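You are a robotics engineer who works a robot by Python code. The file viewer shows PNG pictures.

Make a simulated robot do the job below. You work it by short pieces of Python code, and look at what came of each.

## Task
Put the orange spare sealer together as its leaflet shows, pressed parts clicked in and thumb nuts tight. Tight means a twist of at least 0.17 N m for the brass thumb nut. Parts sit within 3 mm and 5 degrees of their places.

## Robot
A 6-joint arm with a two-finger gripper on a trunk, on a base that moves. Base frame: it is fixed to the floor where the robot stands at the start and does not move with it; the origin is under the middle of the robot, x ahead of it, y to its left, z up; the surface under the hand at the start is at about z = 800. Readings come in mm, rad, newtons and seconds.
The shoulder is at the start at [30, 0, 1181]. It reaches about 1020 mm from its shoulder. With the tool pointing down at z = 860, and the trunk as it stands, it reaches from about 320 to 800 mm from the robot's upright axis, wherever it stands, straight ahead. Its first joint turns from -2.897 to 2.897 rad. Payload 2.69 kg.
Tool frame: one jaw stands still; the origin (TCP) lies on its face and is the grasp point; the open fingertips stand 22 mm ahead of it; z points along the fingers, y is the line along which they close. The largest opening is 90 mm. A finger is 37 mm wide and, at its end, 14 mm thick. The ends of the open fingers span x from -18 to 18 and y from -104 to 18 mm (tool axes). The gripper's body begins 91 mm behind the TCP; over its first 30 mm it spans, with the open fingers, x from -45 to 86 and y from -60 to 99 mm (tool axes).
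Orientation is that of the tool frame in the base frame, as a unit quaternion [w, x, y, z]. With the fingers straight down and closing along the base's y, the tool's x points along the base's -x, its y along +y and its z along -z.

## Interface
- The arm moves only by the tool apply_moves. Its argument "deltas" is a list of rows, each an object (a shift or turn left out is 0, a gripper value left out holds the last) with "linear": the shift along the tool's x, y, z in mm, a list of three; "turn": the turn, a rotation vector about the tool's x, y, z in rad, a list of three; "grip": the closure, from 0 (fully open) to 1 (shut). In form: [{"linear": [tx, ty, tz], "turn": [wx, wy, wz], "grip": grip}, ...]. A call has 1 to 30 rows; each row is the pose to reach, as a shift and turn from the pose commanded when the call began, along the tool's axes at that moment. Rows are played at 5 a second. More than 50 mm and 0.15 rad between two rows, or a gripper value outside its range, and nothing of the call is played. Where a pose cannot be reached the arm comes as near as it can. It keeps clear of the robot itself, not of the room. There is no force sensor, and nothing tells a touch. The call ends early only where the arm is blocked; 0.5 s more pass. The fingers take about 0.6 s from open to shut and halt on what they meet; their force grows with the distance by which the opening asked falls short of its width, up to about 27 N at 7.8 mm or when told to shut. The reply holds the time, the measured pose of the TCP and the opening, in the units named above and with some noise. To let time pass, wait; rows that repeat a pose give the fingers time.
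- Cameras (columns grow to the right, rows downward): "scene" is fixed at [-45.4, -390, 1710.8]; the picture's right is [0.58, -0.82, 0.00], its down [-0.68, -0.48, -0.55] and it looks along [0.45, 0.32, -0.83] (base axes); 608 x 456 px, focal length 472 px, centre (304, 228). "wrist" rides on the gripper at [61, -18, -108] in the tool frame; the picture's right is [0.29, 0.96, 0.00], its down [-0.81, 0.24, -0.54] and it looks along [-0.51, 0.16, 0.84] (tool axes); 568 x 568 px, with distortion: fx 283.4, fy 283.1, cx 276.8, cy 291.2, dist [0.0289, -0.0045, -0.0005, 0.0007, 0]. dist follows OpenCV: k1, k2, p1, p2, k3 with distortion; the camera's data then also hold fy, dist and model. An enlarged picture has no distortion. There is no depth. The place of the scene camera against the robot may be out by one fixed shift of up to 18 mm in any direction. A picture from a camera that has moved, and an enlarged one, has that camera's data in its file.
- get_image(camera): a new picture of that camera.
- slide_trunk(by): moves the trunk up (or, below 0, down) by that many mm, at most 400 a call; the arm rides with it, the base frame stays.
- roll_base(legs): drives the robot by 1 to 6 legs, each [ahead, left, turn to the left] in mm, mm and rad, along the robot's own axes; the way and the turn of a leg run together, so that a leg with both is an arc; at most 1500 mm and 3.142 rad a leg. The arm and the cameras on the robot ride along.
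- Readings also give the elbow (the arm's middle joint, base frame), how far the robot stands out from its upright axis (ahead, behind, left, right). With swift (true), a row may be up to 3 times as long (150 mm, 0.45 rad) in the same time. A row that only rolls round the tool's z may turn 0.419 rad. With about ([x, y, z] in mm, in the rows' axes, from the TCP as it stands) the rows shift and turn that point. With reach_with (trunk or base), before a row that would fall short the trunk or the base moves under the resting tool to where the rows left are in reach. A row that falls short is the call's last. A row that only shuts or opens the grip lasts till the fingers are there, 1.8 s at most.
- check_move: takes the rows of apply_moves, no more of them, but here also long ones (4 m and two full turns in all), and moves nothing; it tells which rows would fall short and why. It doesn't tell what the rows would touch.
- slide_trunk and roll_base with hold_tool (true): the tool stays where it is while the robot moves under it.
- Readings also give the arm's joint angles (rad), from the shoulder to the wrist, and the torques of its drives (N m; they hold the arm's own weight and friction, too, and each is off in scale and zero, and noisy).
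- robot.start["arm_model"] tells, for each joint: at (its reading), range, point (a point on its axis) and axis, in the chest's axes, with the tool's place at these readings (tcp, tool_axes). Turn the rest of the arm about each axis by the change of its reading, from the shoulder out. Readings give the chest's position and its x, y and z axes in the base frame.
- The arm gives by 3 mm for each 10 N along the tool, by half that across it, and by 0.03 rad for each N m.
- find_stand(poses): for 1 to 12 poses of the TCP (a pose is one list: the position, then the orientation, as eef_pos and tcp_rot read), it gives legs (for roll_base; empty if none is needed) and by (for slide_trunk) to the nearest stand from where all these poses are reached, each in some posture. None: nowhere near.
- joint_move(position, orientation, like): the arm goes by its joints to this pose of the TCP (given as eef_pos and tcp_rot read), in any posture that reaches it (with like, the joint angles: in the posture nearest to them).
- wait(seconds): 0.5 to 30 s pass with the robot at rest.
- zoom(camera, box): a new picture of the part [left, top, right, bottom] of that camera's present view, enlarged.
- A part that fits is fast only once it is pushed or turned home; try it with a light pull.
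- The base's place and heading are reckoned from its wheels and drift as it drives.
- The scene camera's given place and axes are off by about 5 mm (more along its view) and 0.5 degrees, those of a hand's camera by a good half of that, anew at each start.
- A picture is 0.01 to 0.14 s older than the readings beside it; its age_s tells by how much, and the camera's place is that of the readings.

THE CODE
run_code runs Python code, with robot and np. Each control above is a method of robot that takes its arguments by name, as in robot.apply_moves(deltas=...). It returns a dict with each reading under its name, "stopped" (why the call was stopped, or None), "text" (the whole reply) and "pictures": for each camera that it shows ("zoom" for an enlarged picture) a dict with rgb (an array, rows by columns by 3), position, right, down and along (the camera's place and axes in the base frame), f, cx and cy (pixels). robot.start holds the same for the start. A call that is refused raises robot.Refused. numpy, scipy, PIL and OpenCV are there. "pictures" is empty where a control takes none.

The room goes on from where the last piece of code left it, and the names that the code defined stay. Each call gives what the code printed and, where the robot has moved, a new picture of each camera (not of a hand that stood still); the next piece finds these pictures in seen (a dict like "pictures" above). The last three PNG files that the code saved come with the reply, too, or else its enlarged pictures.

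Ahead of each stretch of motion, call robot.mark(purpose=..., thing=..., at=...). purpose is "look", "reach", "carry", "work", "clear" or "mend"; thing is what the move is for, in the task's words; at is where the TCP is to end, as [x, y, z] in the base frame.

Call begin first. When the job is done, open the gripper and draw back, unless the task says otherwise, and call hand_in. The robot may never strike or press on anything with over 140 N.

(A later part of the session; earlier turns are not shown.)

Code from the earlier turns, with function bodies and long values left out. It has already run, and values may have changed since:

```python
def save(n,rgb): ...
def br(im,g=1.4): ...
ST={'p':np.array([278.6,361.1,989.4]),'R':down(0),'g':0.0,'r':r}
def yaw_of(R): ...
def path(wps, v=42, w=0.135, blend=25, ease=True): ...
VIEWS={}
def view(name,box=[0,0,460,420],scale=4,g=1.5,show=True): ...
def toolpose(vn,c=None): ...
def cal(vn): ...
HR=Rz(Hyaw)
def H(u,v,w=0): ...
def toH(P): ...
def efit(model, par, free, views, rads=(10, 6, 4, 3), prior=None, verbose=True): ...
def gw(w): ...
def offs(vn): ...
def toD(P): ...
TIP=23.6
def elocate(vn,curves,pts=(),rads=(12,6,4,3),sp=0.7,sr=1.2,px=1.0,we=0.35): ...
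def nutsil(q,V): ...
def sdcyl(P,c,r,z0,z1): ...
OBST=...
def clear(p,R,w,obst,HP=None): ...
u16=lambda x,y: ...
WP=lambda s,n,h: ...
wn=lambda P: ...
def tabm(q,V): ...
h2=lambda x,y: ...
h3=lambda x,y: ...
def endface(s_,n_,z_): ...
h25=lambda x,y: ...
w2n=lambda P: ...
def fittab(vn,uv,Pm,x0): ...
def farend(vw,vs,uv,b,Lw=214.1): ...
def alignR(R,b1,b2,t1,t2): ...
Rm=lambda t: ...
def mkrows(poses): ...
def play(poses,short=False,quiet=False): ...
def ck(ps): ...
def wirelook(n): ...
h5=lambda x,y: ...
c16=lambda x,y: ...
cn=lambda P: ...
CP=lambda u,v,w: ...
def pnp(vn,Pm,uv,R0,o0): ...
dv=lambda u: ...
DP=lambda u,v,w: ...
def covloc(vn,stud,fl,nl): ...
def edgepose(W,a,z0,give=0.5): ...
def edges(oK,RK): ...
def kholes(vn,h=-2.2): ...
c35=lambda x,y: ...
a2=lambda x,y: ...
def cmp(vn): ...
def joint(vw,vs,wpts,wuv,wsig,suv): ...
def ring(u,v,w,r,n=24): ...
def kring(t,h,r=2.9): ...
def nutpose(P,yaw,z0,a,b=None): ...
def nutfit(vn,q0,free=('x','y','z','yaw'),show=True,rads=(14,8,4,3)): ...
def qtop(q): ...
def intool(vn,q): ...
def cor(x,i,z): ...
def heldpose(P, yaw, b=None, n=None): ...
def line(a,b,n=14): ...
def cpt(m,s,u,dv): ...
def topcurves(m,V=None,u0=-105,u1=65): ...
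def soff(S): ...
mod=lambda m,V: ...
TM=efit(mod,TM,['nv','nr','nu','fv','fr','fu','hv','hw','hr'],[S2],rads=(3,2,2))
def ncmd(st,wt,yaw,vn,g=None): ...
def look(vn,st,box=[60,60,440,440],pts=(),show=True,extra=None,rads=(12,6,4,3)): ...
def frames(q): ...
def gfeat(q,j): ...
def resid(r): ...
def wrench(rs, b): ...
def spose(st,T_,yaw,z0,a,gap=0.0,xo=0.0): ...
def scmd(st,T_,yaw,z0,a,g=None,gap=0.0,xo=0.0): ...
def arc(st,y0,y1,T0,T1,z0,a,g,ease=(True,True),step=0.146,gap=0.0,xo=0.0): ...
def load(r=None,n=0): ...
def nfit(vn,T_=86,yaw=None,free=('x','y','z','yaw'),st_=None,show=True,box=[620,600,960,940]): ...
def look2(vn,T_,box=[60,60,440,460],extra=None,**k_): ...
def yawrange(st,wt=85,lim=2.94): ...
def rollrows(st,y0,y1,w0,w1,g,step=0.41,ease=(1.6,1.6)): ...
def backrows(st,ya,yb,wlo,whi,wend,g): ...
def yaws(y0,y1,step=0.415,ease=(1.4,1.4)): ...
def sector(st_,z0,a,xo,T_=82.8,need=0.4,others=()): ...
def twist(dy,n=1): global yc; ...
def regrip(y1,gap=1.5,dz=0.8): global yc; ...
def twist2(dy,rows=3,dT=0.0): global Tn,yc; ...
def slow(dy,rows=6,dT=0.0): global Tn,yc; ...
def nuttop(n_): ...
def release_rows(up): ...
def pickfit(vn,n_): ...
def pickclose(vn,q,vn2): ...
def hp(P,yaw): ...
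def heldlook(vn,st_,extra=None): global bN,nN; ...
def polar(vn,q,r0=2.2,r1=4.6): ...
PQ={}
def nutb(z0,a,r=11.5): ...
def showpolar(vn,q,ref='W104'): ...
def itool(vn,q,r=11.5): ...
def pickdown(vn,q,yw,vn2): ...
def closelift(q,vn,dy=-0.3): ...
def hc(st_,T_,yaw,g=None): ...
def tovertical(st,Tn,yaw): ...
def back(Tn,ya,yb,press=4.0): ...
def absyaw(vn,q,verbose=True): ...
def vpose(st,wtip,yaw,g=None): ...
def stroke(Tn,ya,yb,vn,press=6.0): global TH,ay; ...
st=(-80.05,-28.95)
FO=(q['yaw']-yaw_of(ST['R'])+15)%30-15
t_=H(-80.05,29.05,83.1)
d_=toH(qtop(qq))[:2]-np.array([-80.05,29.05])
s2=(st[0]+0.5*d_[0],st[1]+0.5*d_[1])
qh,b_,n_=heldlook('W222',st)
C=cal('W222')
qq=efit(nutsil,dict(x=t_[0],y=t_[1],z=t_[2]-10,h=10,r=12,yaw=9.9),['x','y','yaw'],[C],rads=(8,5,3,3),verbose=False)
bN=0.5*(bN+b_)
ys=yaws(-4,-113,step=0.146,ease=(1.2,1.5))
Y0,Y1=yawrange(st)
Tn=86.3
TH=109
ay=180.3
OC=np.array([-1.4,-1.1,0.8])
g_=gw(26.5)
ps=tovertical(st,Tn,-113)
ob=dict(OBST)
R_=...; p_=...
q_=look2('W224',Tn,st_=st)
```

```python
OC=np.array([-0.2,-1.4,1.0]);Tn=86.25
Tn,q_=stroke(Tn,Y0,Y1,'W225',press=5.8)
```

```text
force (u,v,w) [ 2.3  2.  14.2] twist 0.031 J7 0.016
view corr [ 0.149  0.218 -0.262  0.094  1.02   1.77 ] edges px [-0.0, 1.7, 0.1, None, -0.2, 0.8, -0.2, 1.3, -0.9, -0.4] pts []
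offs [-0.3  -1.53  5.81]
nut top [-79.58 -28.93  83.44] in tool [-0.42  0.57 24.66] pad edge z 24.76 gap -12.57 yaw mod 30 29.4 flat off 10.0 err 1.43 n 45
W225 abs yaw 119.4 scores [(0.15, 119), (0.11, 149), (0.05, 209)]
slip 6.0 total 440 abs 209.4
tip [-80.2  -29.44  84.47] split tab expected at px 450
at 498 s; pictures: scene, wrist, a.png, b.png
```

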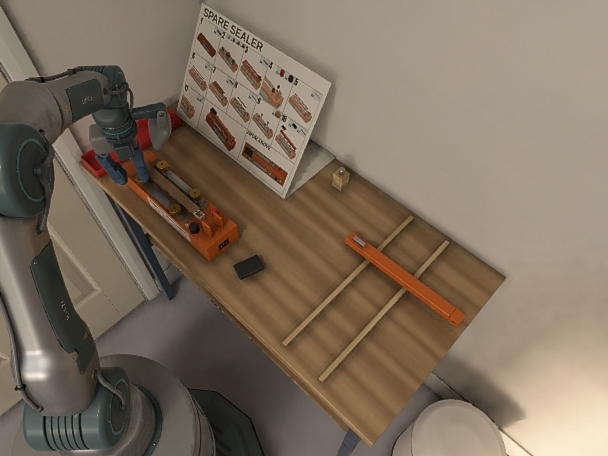

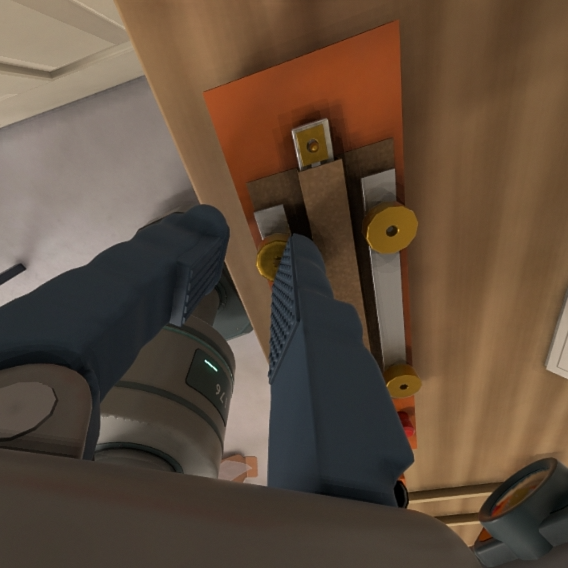

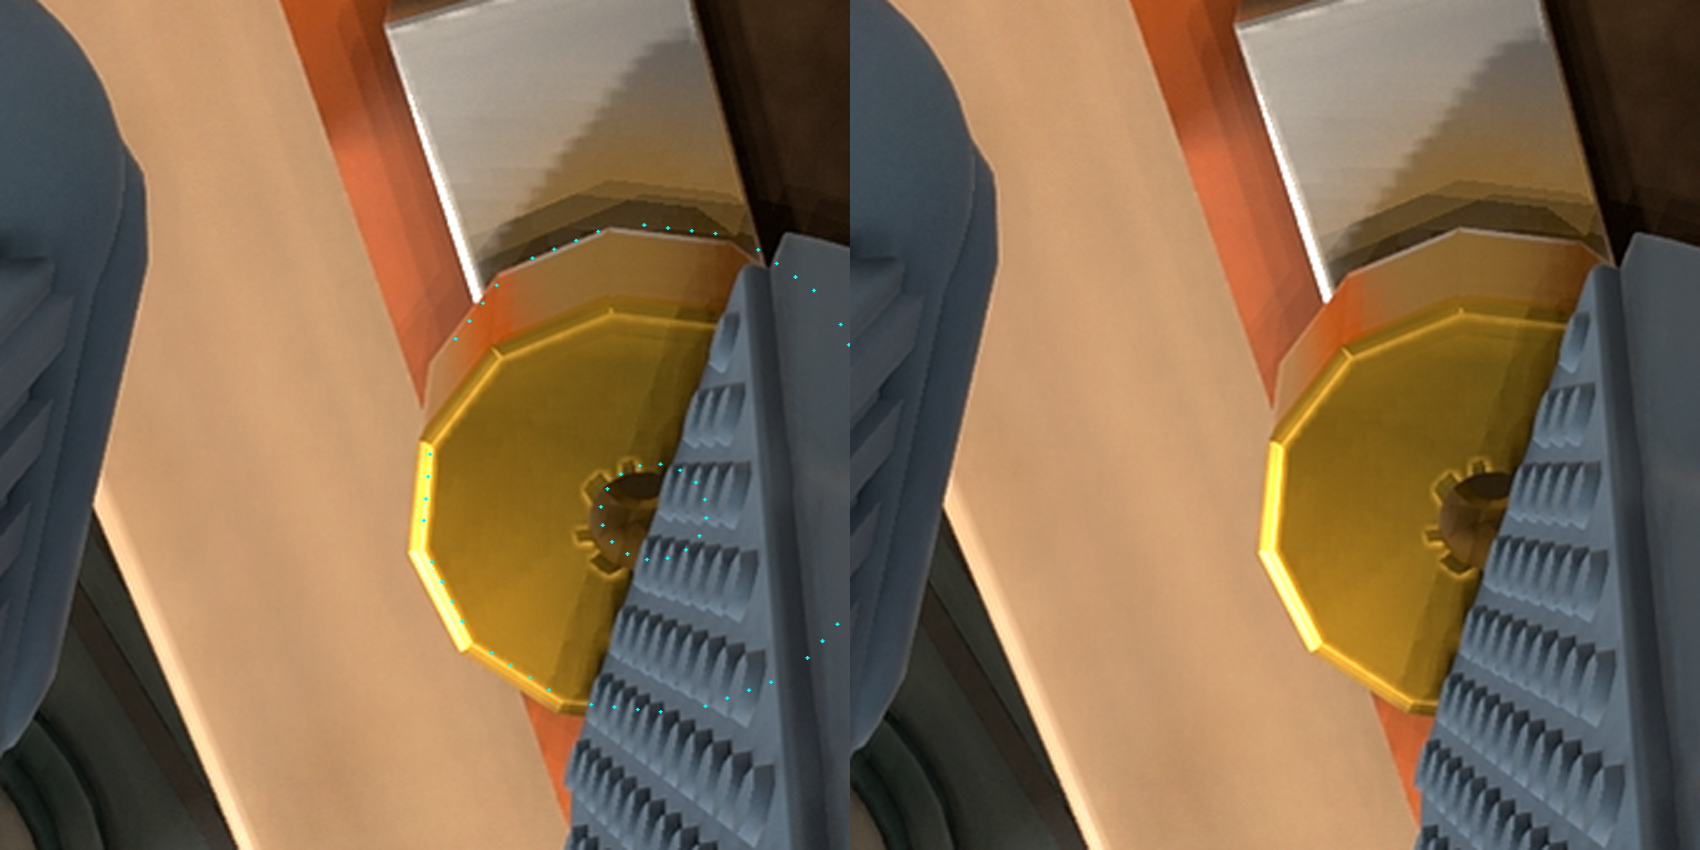

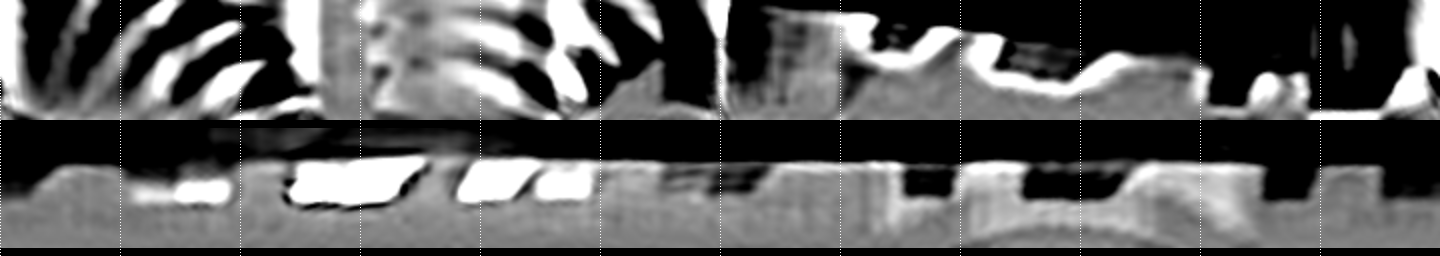

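```python
def stroke(Tn,ya,yb,vn,press=6.0):
    global TH,ay
    drop=0.82*(ya-yb)/360
    play([vpose(st,Tn-press*0.8,ya,g_)]+rollrows(st,ya,yb,Tn-press,Tn-press-drop,g_,ease=(2,1.6)),quiet=True);load()
    view(vn,box=[60,60,440,460],scale=4,show=False);elocate(vn,topcurves(TM),(),sp=1.2,sr=2.5);print('offs',offs(vn)[0].round(2))
    p_,R_=toolpose(vn);t_=toH(p_+R_@[0,0.2,22.0]);q_=nfit(vn,t_[2],st_=t_[:2]);PQ[vn]=q_;a_=absyaw(vn,q_)
    slip=((a_-(ay-(ya-yb)))+10)%90-10;TH+=ya-yb-slip;ay=(ay-(ya-yb)+slip)%360;print('slip %.1f total %.0f abs %.1f'%(slip,TH,ay));showpolar(vn,q_)
    print('tip',(toH(np.array(ST['r']['eef_pos']))-[0,0,TIP]).round(2),'shift expected px %.0f'%(4*((ay-yb+180)%360-180)));return Tn-drop,q_
OC=np.array([-0.25,-1.45,1.0])
back(Tn,Y1,Y0,5.2)
Tn,q_=stroke(Tn,Y0,Y1,'W226',press=5.8)
```

```text
force (u,v,w) [ 0.7  3.8 12.3] twist 0.062 J7 0.025
view corr [-0.364 -0.473 -0.745  0.437  0.987 -0.211] edges px [0.9, 0.1, 0.3, None, -0.2, 0.8, -0.2, None, -0.4, -0.4] pts []
offs [ 0.03 -1.36  5.6 ]
nut top [-78.48 -29.67  79.63] in tool [-2.24  0.31 27.47] pad edge z 27.61 gap -12.31 yaw mod 30 7.2 flat off -12.0 err 1.34 n 41
W226 abs yaw 157.2 scores [(0.23, 157), (0.15, 247), (0.1, 127)]
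slip 14.8 total 762 abs 247.2
tip [-80.79 -29.52  83.57] shift expected px 73
at 506 s; pictures: scene, wrist, a.png, b.png
```

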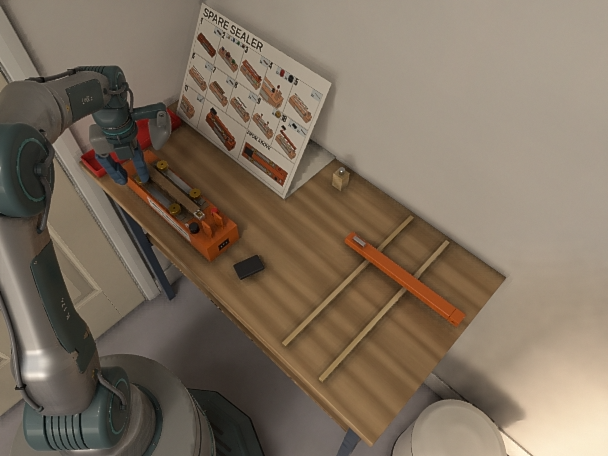

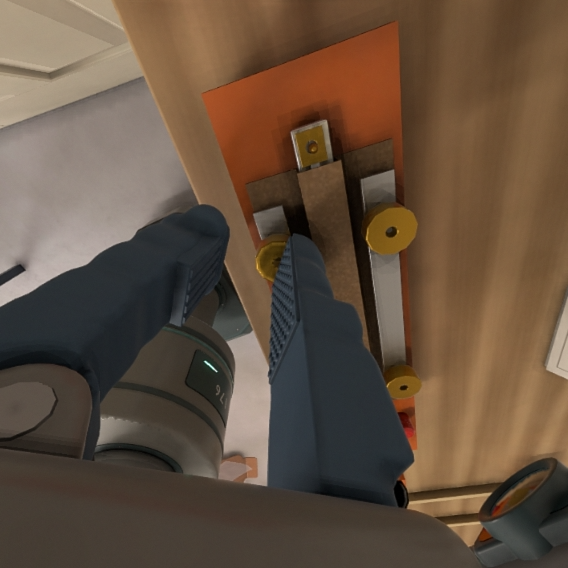

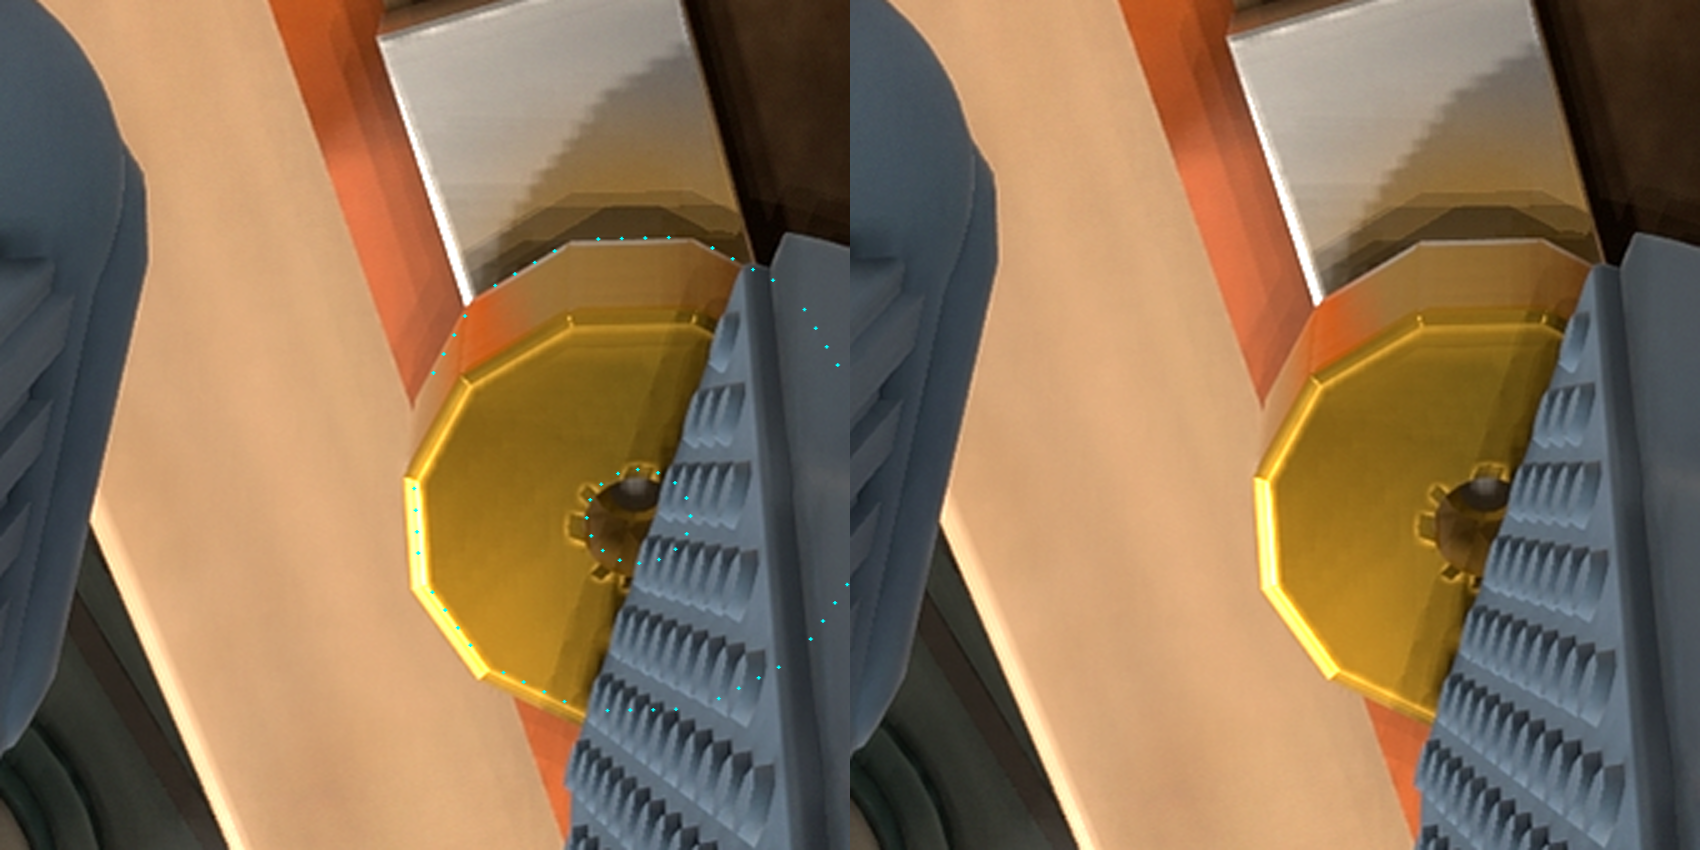

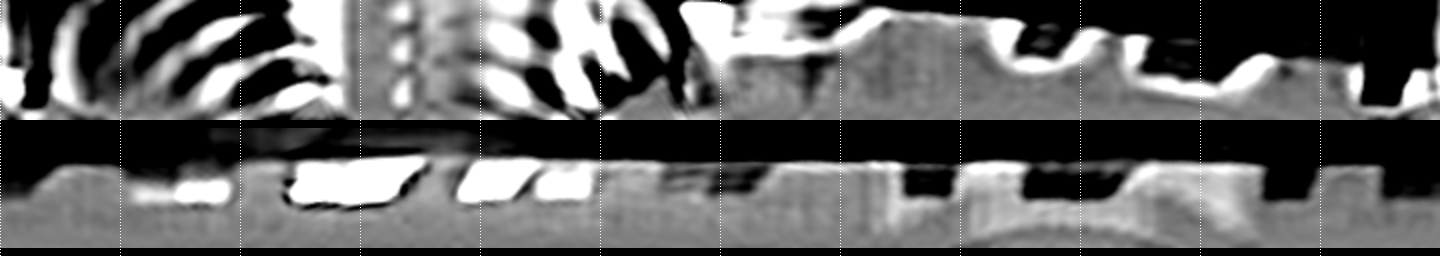

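```python
OC=np.array([-0.1,-1.4,1.0])
back(Tn,Y1,Y0,5.2)
Tn,q_=stroke(Tn,Y0,Y1,'W227',press=6.0)
```

```text
force (u,v,w) [ 2.3  1.6 15. ] twist -0.008 J7 -0.024
view corr [-0.481  0.288  0.191 -1.723  0.826  2.145] edges px [-0.5, 1.8, 0.4, None, -0.2, 0.9, -0.4, 3.1, -0.4, -0.6] pts []
offs [-0.07 -1.45  6.08]
nut top [-80.49 -29.18  84.54] in tool [ 0.28 -0.19 22.09] pad edge z 22.14 gap -11.81 yaw mod 30 1.3 flat off 11.9 err 0.93 n 50
W227 abs yaw 271.3 scores [(0.39, 271), (0.36, 181), (0.22, 1)]
slip 1.0 total 1098 abs 271.3
tip [-79.46 -28.22  83.17] shift expected px 169
at 513 s; pictures: scene, wrist, a.png, b.png
```

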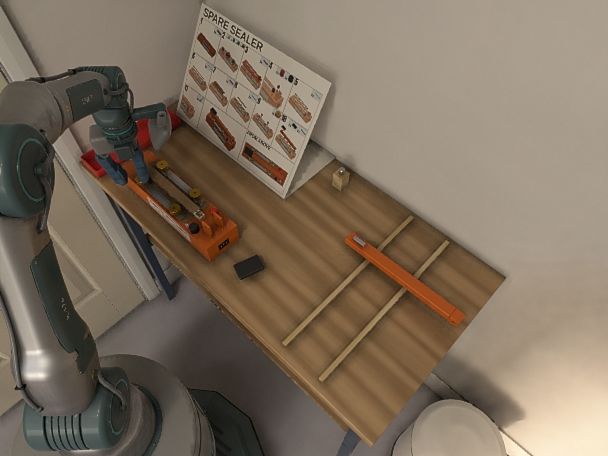

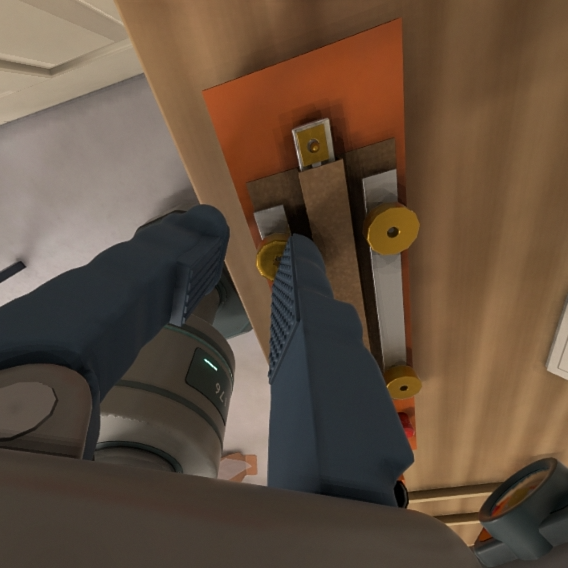

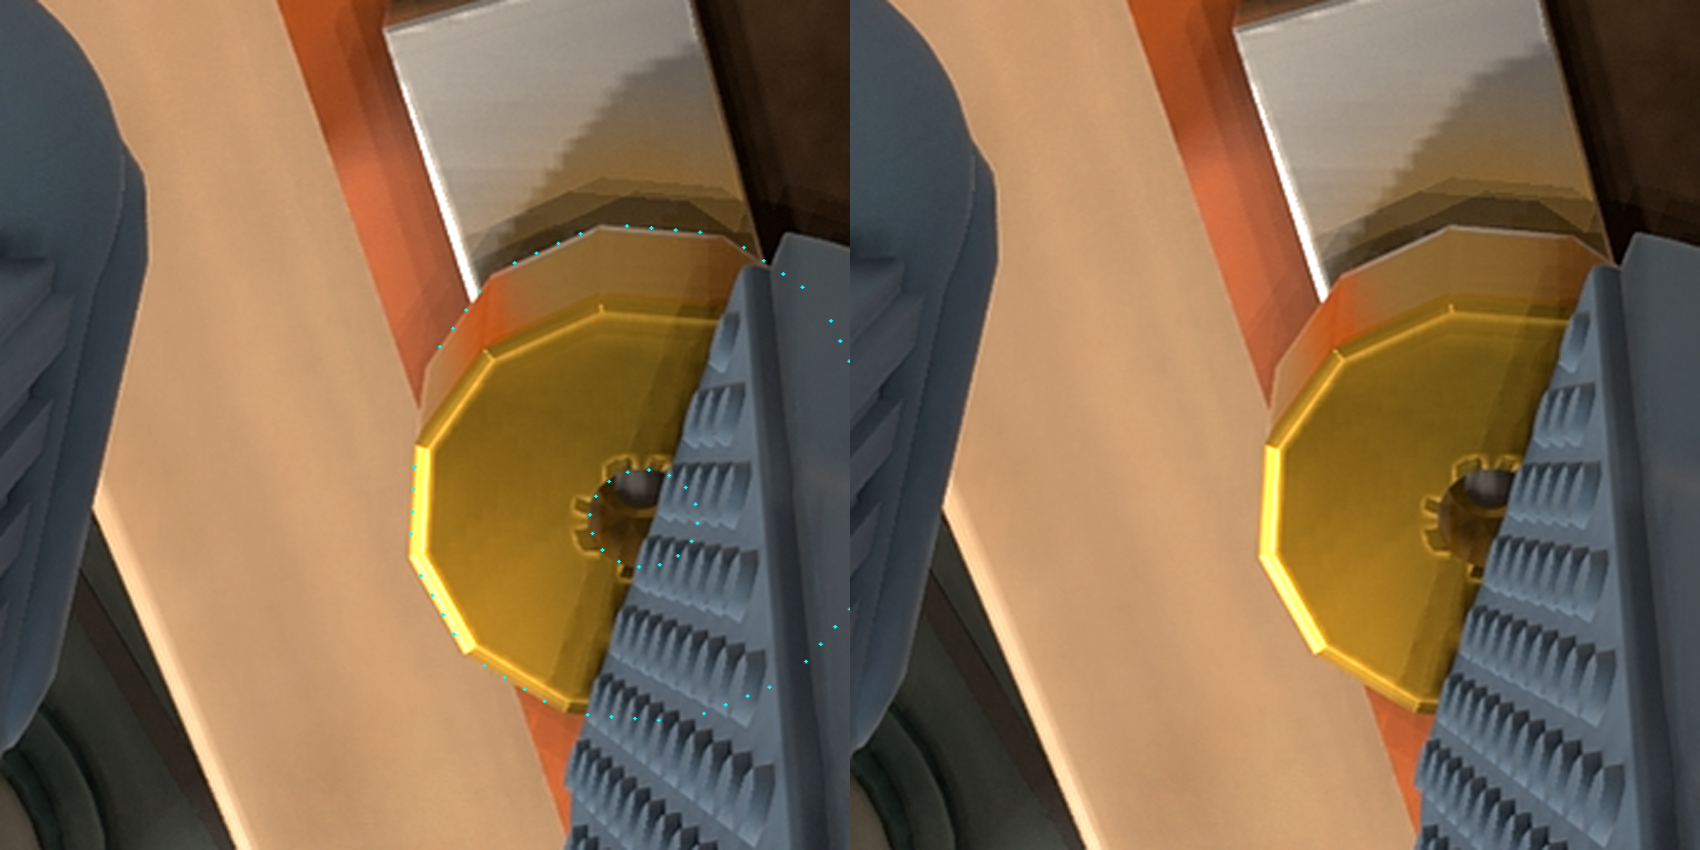

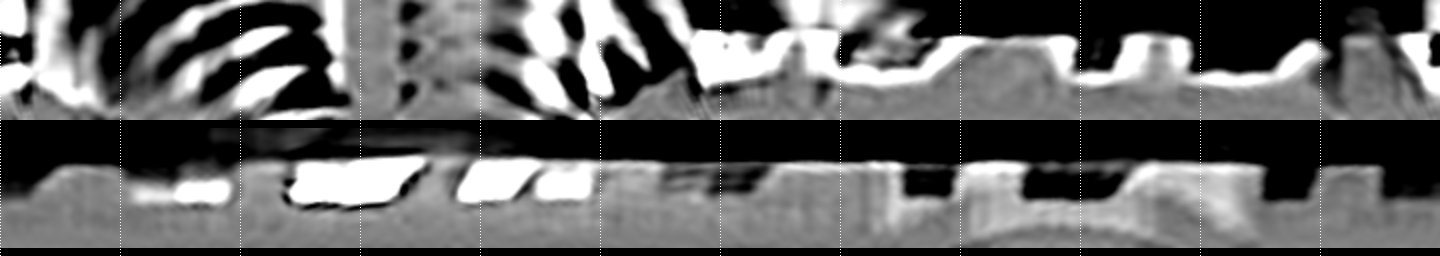

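```python
back(Tn,Y1,Y0,5.4)
Tn,q_=stroke(Tn,Y0,Y1,'W228',press=6.0)
```

```text
force (u,v,w) [ 1.2  3.4 14. ] twist 0.053 J7 0.026
view corr [ 0.145  0.09  -0.057 -1.665  0.603 -0.473] edges px [-1.7, 2.0, 0.3, None, -0.3, 1.0, -0.3, 3.6, -0.6, -0.6] pts []
offs [ 0.08 -0.92  6.16]
nut top [-80.37 -29.29  83.54] in tool [-0.46  0.   22.41] pad edge z 22.47 gap -12.00 yaw mod 30 7.3 flat off -12.0 err 0.58 n 42
W228 abs yaw 217.3 scores [(0.39, 217), (0.27, 307), (0.25, 127)]
slip 12.9 total 1422 abs 307.3
tip [-81.09 -28.85  81.67] shift expected px 313
at 521 s; pictures: scene, wrist, a.png, b.png
```

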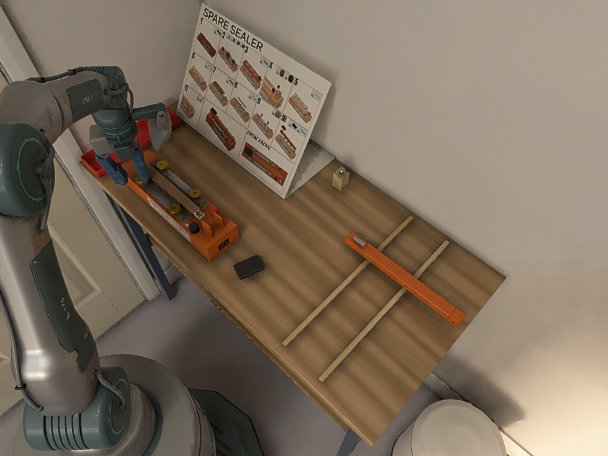

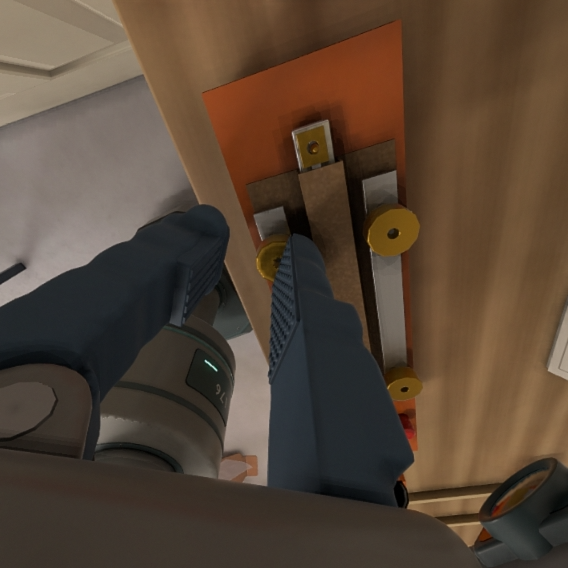

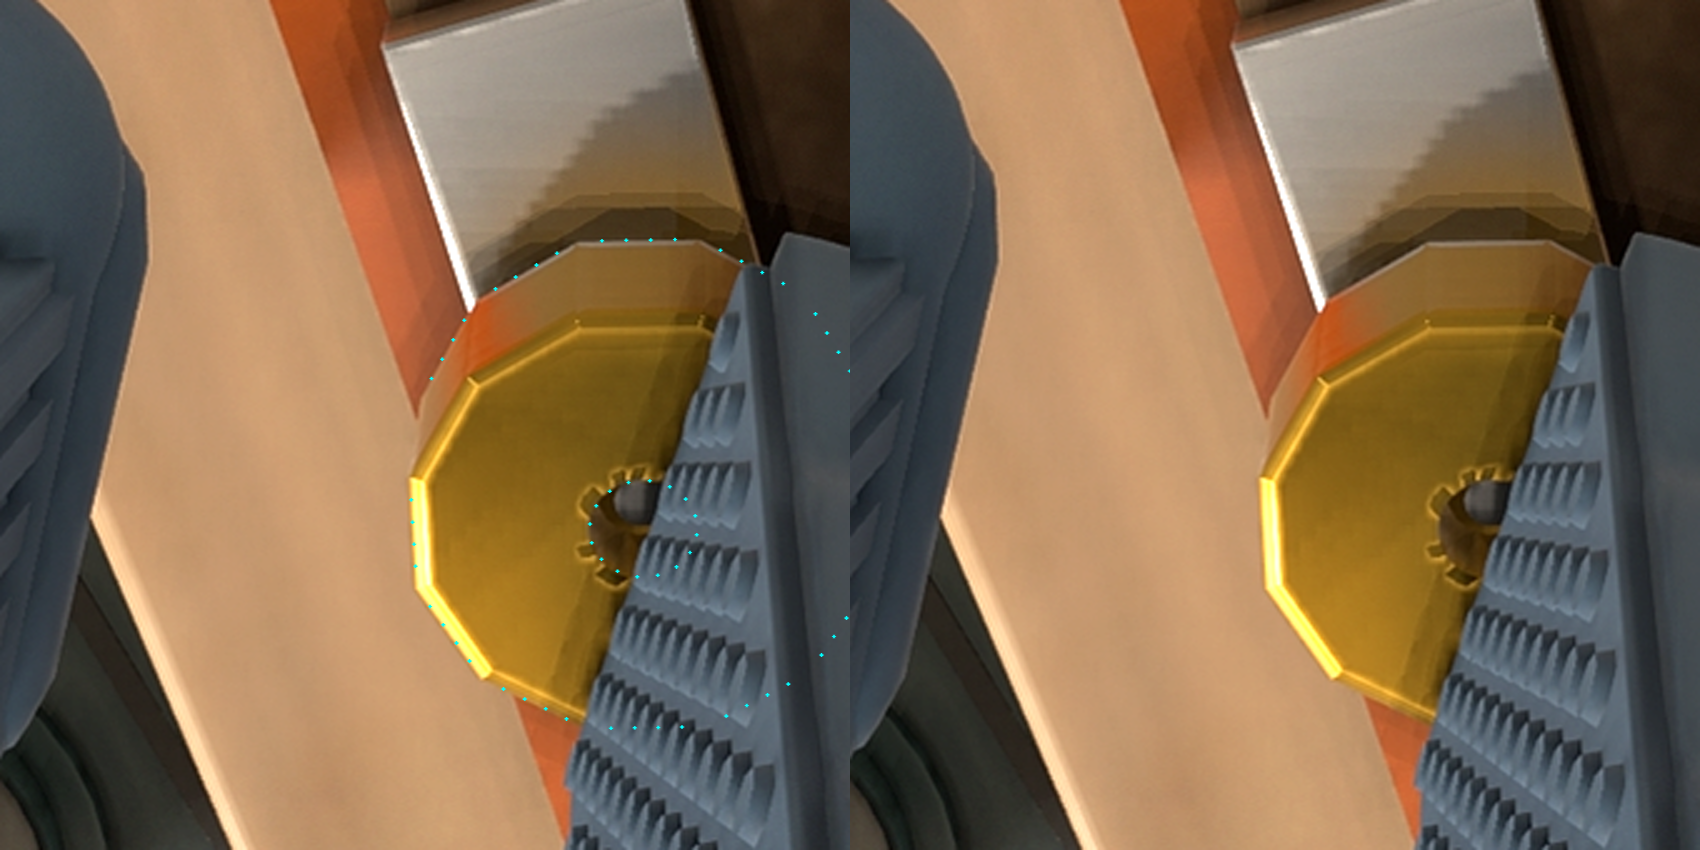

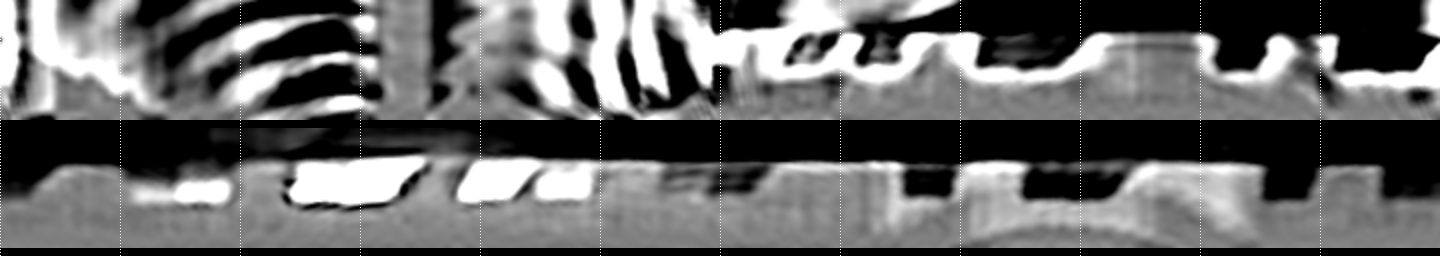

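```python
OC=np.array([-1.5,-1.2,0.7]);Tn=83.25;FZ=18.0;FA=20.;FX=-1.0;yc=-30.2
for y_ in (-30,-45,-60,-75,-90,-100): 
    p_,R_,_=scmd(st,Tn-0.1,y_,FZ,FA,xo=FX);print(y_,clear(toH(p_+OC),HR.T@R_,26.5,OBST))
ya=yc-44
ps1=[vpose(st,Tn+0.8,Y1,g_)]+[vpose(st,Tn+3.8+2.0*(y_-Y1)/(ya-Y1),y_,g_) for y_ in yaws(Y1,ya,ease=(1.4,0.8))]
sv=dict(ST);ST['p'],ST['R']=ps1[-1][:2]
ps2=path([scmd(st,Tn+13,yc-24,FZ,10,g_,gap=-2,xo=FX),scmd(st,Tn+7,yc-6,FZ,18,g_,gap=1.6,xo=FX),scmd(st,Tn+0.3,yc,FZ,FA,g_,gap=0.9,xo=FX)],v=12,w=0.135,blend=3,ease=False)
ST.update(sv)
e_=ps2[-1];ps2=ps2[:-1]+[(0.25*ps2[-2][0]+0.75*e_[0],e_[1],g_),e_]
ps=ps1+ps2
ob=dict(OBST);ob['nut']=lambda P:sdcyl(P,st,11.8,73,83.3)
cl=[clear(toH(p_+OC),HR.T@R_,26.5,ob) for p_,R_,_ in ps];print([(round(a,1),b) for a,b in cl])
assert ck(ps) and min(cl[1:])[0]>0.3
robot.mark(purpose='reach',thing='brass thumb nut',at=(e_[0]+OC).tolist())
play(ps);load()
q_=look2('W229',Tn,st_=st);PQ['W229']=q_;absyaw('W229',q_)
```

```text
-30 (0.2877213235989018, 'hat')
-45 (0.2877213235989018, 'hat')
-60 (0.2877213235989018, 'hat')
-75 (0.3029922844185454, 'hat')
-90 (1.5288557059427454, 'hat')
-100 (2.040827644480851, 'hat')
[(0.7, 'nut'), (4.0, 'nut'), (4.6, 'nut'), (5.3, 'nut'), (5.7, 'nut'), (6.0, 'nut'), (6.4, 'nut'), (6.4, 'nut'), (5.5, 'nut'), (4.2, 'nut'), (3.4, 'nut'), (1.9, 'nut'), (0.8, 'nut')]
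13 every row is in reach
t 523.9 pos [301.  320.5 899.7] err [-0.812  0.162  0.599] rot err mrad [-0. -3.  7.] yaw -29.74 open 27.0 stop None
   q [-0.592, 0.222, 0.0, 2.025, 0.269, 0.593, 0.915] tau [0.68, -20.38, -1.41, -12.27, 0.31, -0.48, 0.13] chest [-139.4, 1.8, 940.7]
force (u,v,w) [ 0.3 -0.1 -0.5] twist 0.046 J7 0.048
view corr [-0.842  0.134  0.134 -1.81  -1.282  1.275] edges px [0.1, -0.7, -0.0, None, -1.1, -0.4, None, None, 1.7, 1.1] pts []
offs [-1.88 -0.26  1.01]
nut top [-79.75 -29.98  83.58] in tool [ -0.85 -13.    13.9 ] pad edge z 17.99 gap 1.72 yaw mod 30 7.4 flat off 7.1 err 0.42 n 64
W229 abs yaw 307.4 scores [(0.39, 307), (0.19, 217), (0.18, 37)]
at 524 s; pictures: scene, wrist, a.png
```

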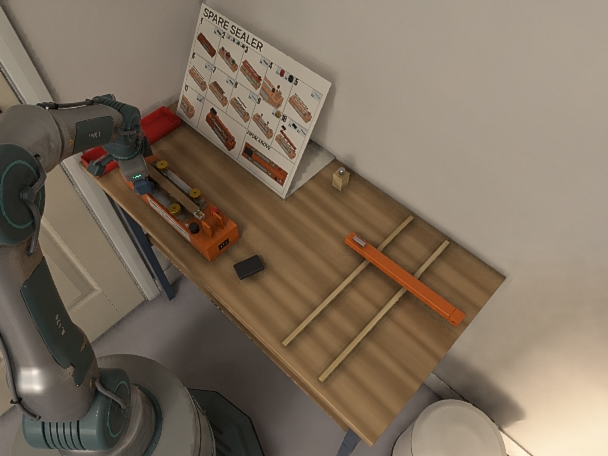

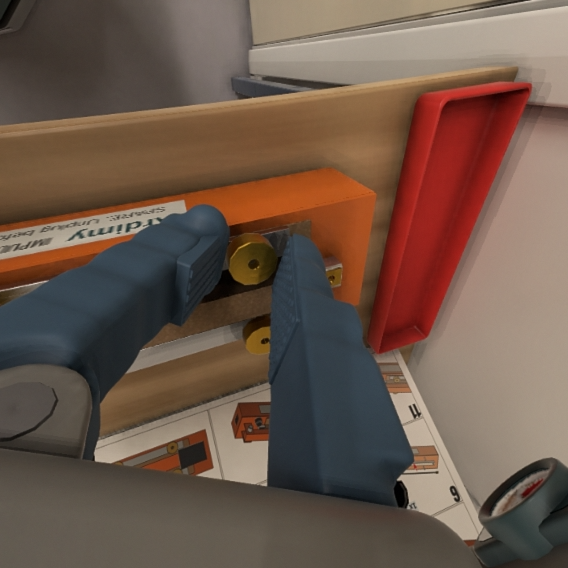

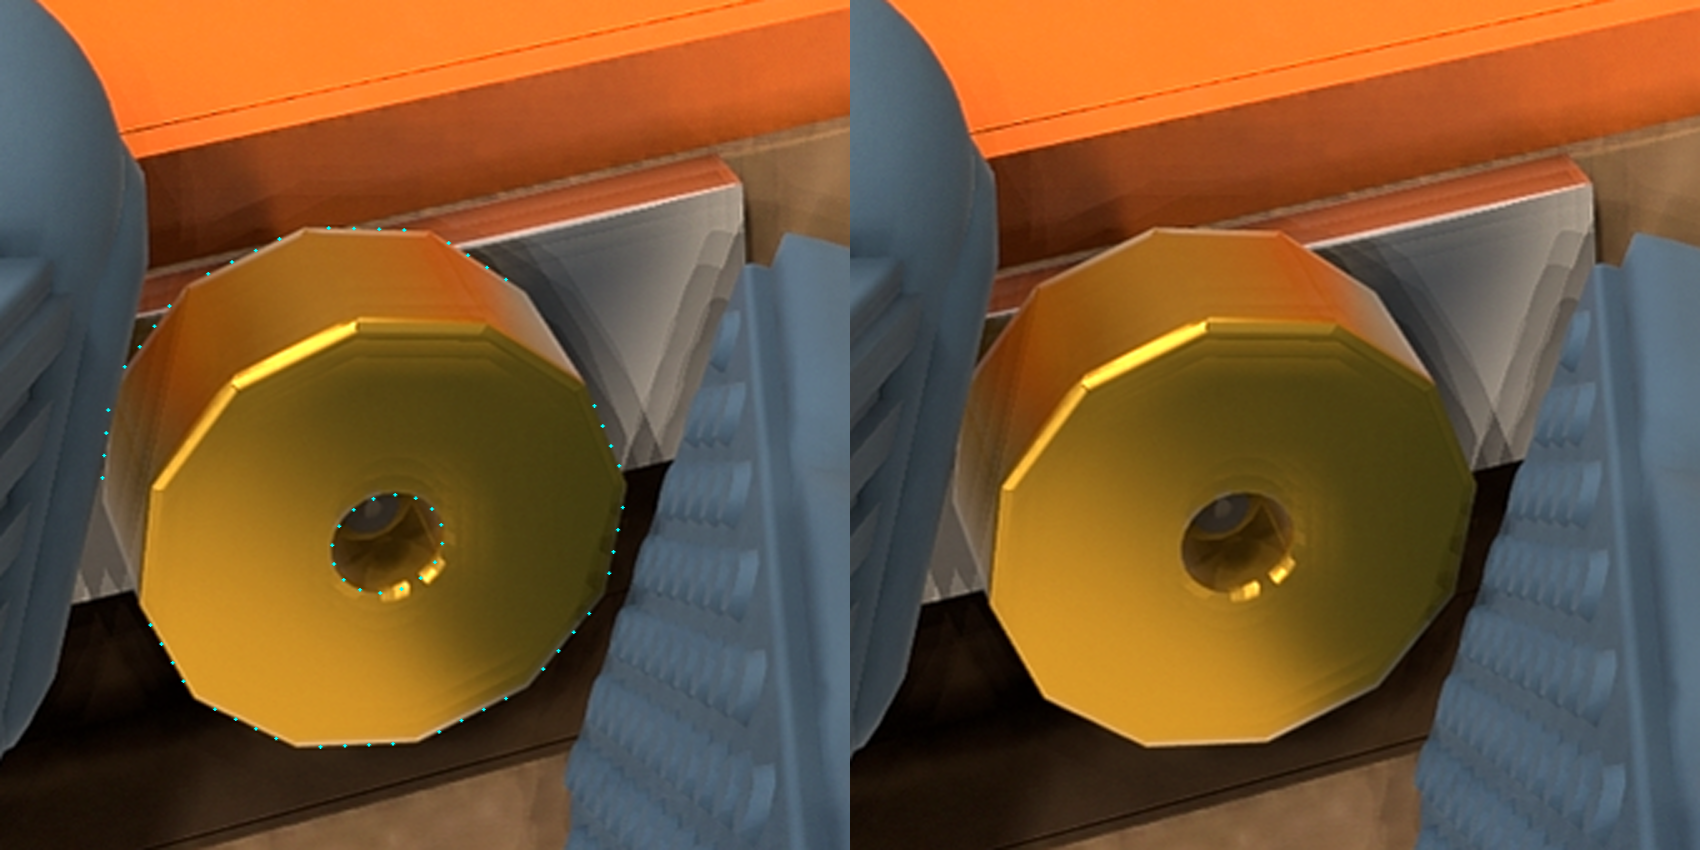

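```python
OC=np.array([-0.95,-0.3,0.7]);gF=gw(12.5)
robot.mark(purpose='work',thing='brass thumb nut',at=(scmd(st,83.1,-74,FZ,FA,xo=FX)[0]+OC).tolist())
a_=scmd(st,Tn+0.05,yc,FZ,FA,g_,gap=-0.15,xo=FX);print((ST['R'].T@(a_[0]-ST['p'])).round(2))
play([a_,(a_[0],a_[1],gF)],short=True)
assert 20.0<ST['r']['opening']<21.7
OC=np.array([-1.1,-0.55,0.7])
slow(34,rows=7,dT=-2.6)
q_=look2('W230',83.1,st_=st)
```

```text
[ 0.02 -2.13 -0.13]
t 524.5 pos [299.4 318.5 898.9] err [-1.365 -0.085  0.408] rot err mrad [ 0. -1.  5.] yaw -29.91 open 20.6 stop None
yaw -64.2 open 20.3 lag 6 mrad force (u,v,w) [ 0.5 -1.6  6.7] twist 0.069 J7 0.058
view corr [-0.536 -0.004 -0.348 -0.905 -0.398  0.702] edges px [0.3, -0.0, 0.1, None, -1.1, -0.1, -0.1, -0.2, 0.4, 0.5] pts []
offs [-2.31 -0.61  3.66]
nut top [-80.1  -30.04  83.67] in tool [ -0.85 -10.64  14.04] pad edge z 18.20 gap -0.62 yaw mod 30 4.2 flat off 8.1 err 0.61 n 57
at 526 s; pictures: scene, wrist, a.png
```

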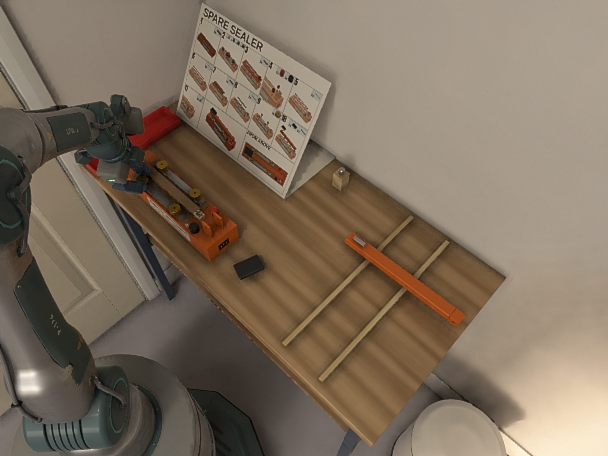

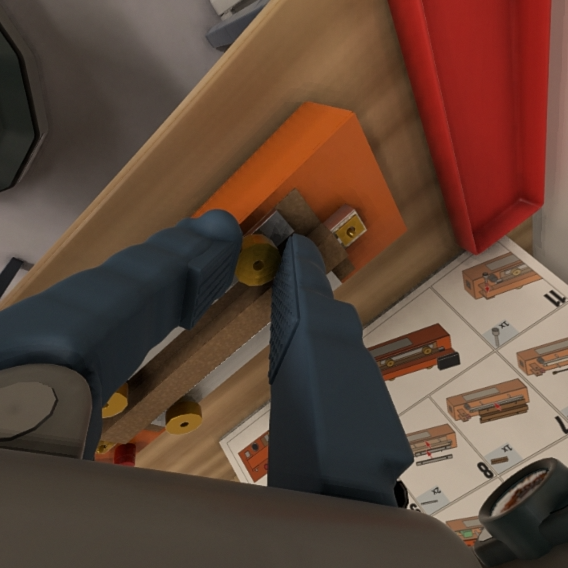

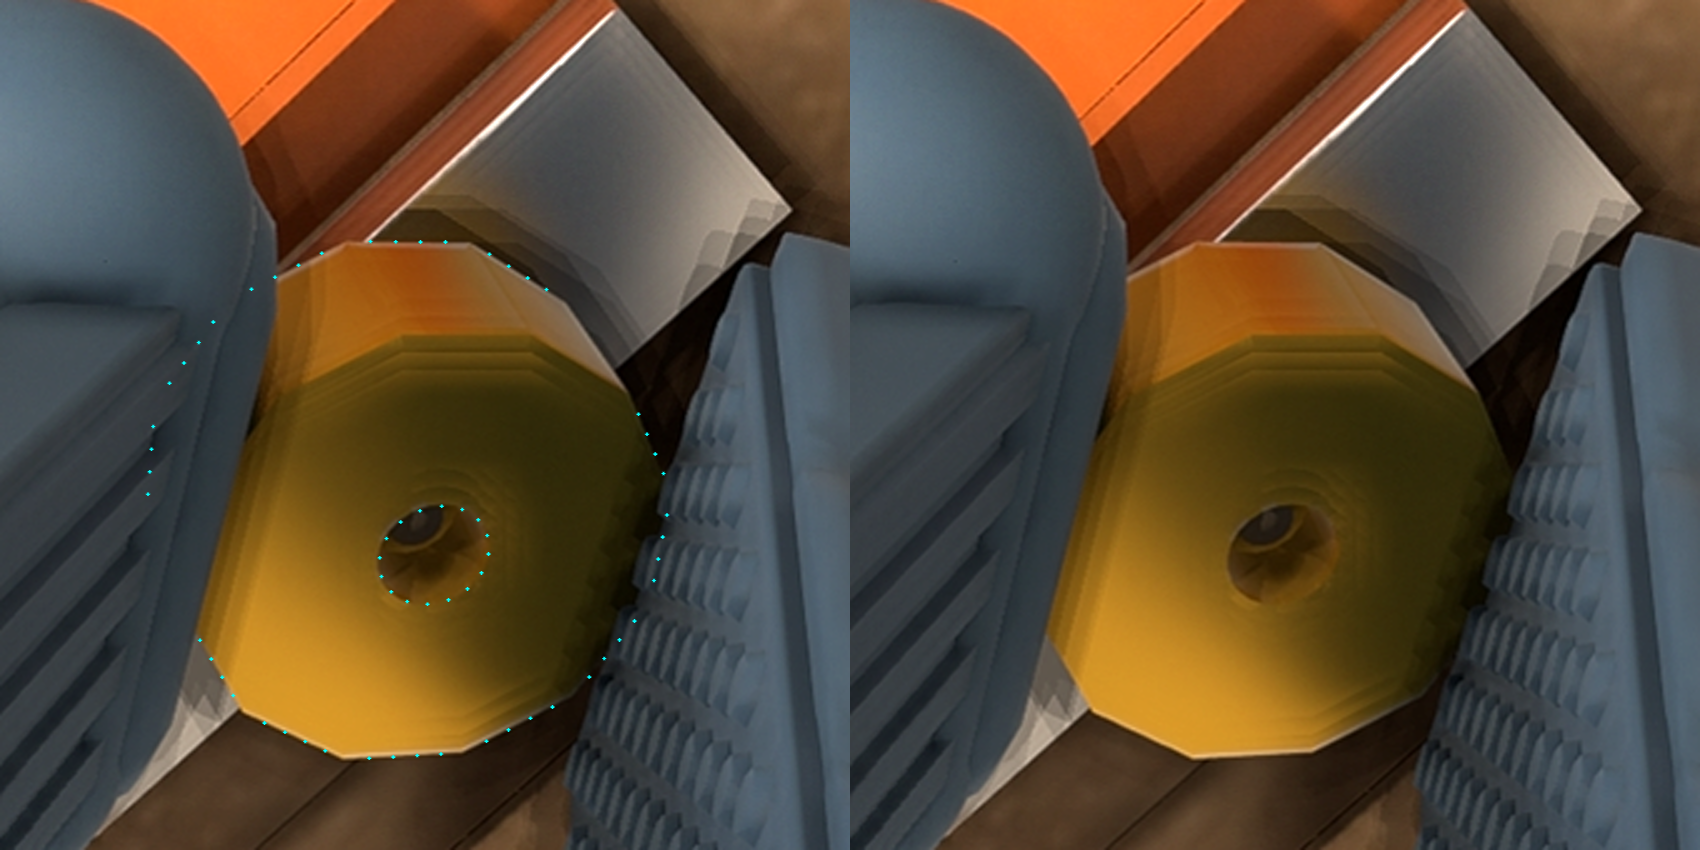

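```python
slow(24,rows=6,dT=-0.6)
q_=look2('W231',83.1,st_=st);print(ST['r']['joint angles'][6])
```

```text
yaw -88.2 open 20.3 lag 17 mrad force (u,v,w) [-0.5  0.3  8.3] twist 0.269 J7 0.248
view corr [-0.271  0.453 -0.095  0.391 -0.733  0.129] edges px [-0.7, 0.7, 0.2, -1.1, -0.7, -0.8, -0.3, 0.1, -0.5, 0.2] pts []
offs [-2.15 -0.5   4.33]
nut top [-80.28 -29.76  83.38] in tool [ -0.71 -10.74  14.37] pad edge z 18.55 gap -0.51 yaw mod 30 12.5 flat off 9.9 err 0.77 n 58
2.548
at 528 s; pictures: scene, wrist, a.png
```

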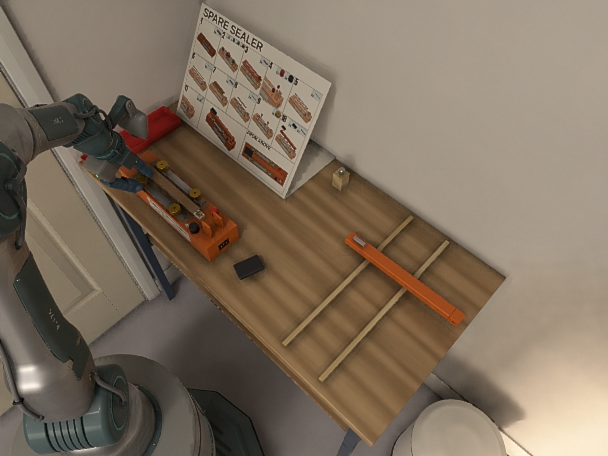

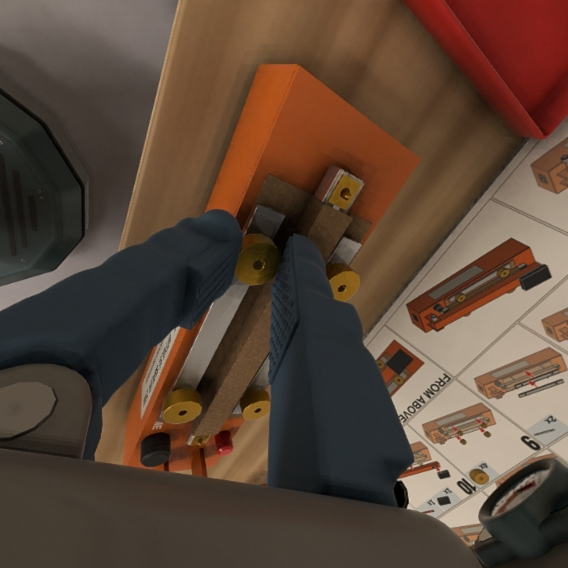

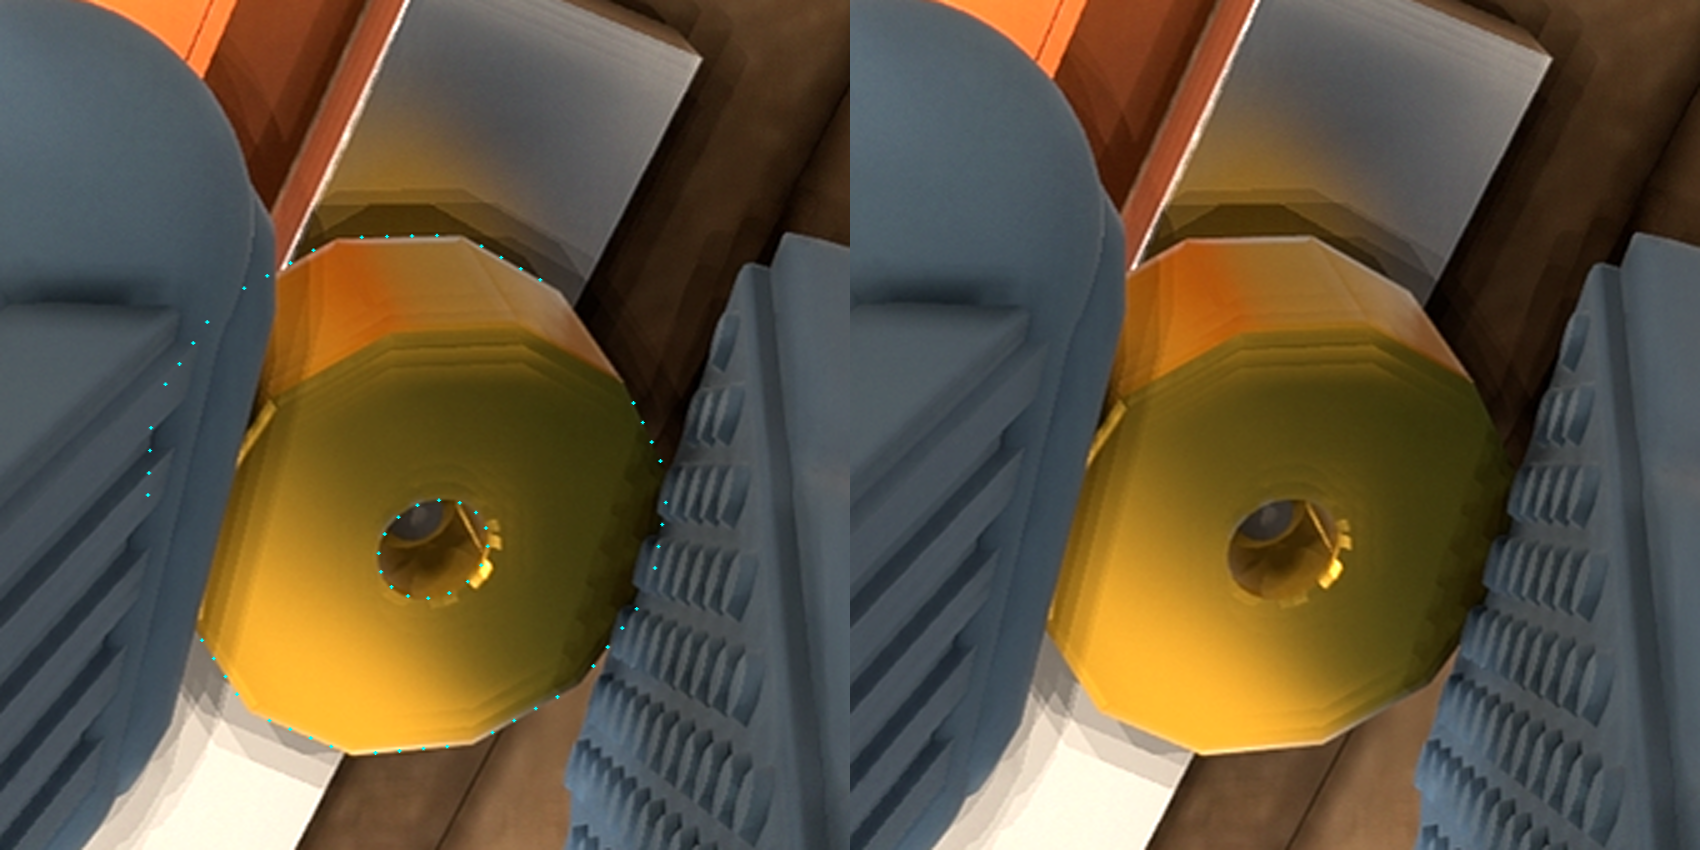

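```python
slow(4,rows=3,dT=-0.2)
OBST['nNL']=lambda P:sdcyl(P,(-80,-29),12.4,68.8,83.2)
V=VIEWS['L2'];print(V['rgb'].shape)
save('a.png',br(V['rgb'],1.2)[:1600,:1800])
```

```text
yaw -92.2 open 20.4 lag 11 mrad force (u,v,w) [ 0.4 -0.1 13.3] twist 0.356 J7 0.338
(1980, 1308, 3)
at 529 s; pictures: scene, wrist, a.png
```

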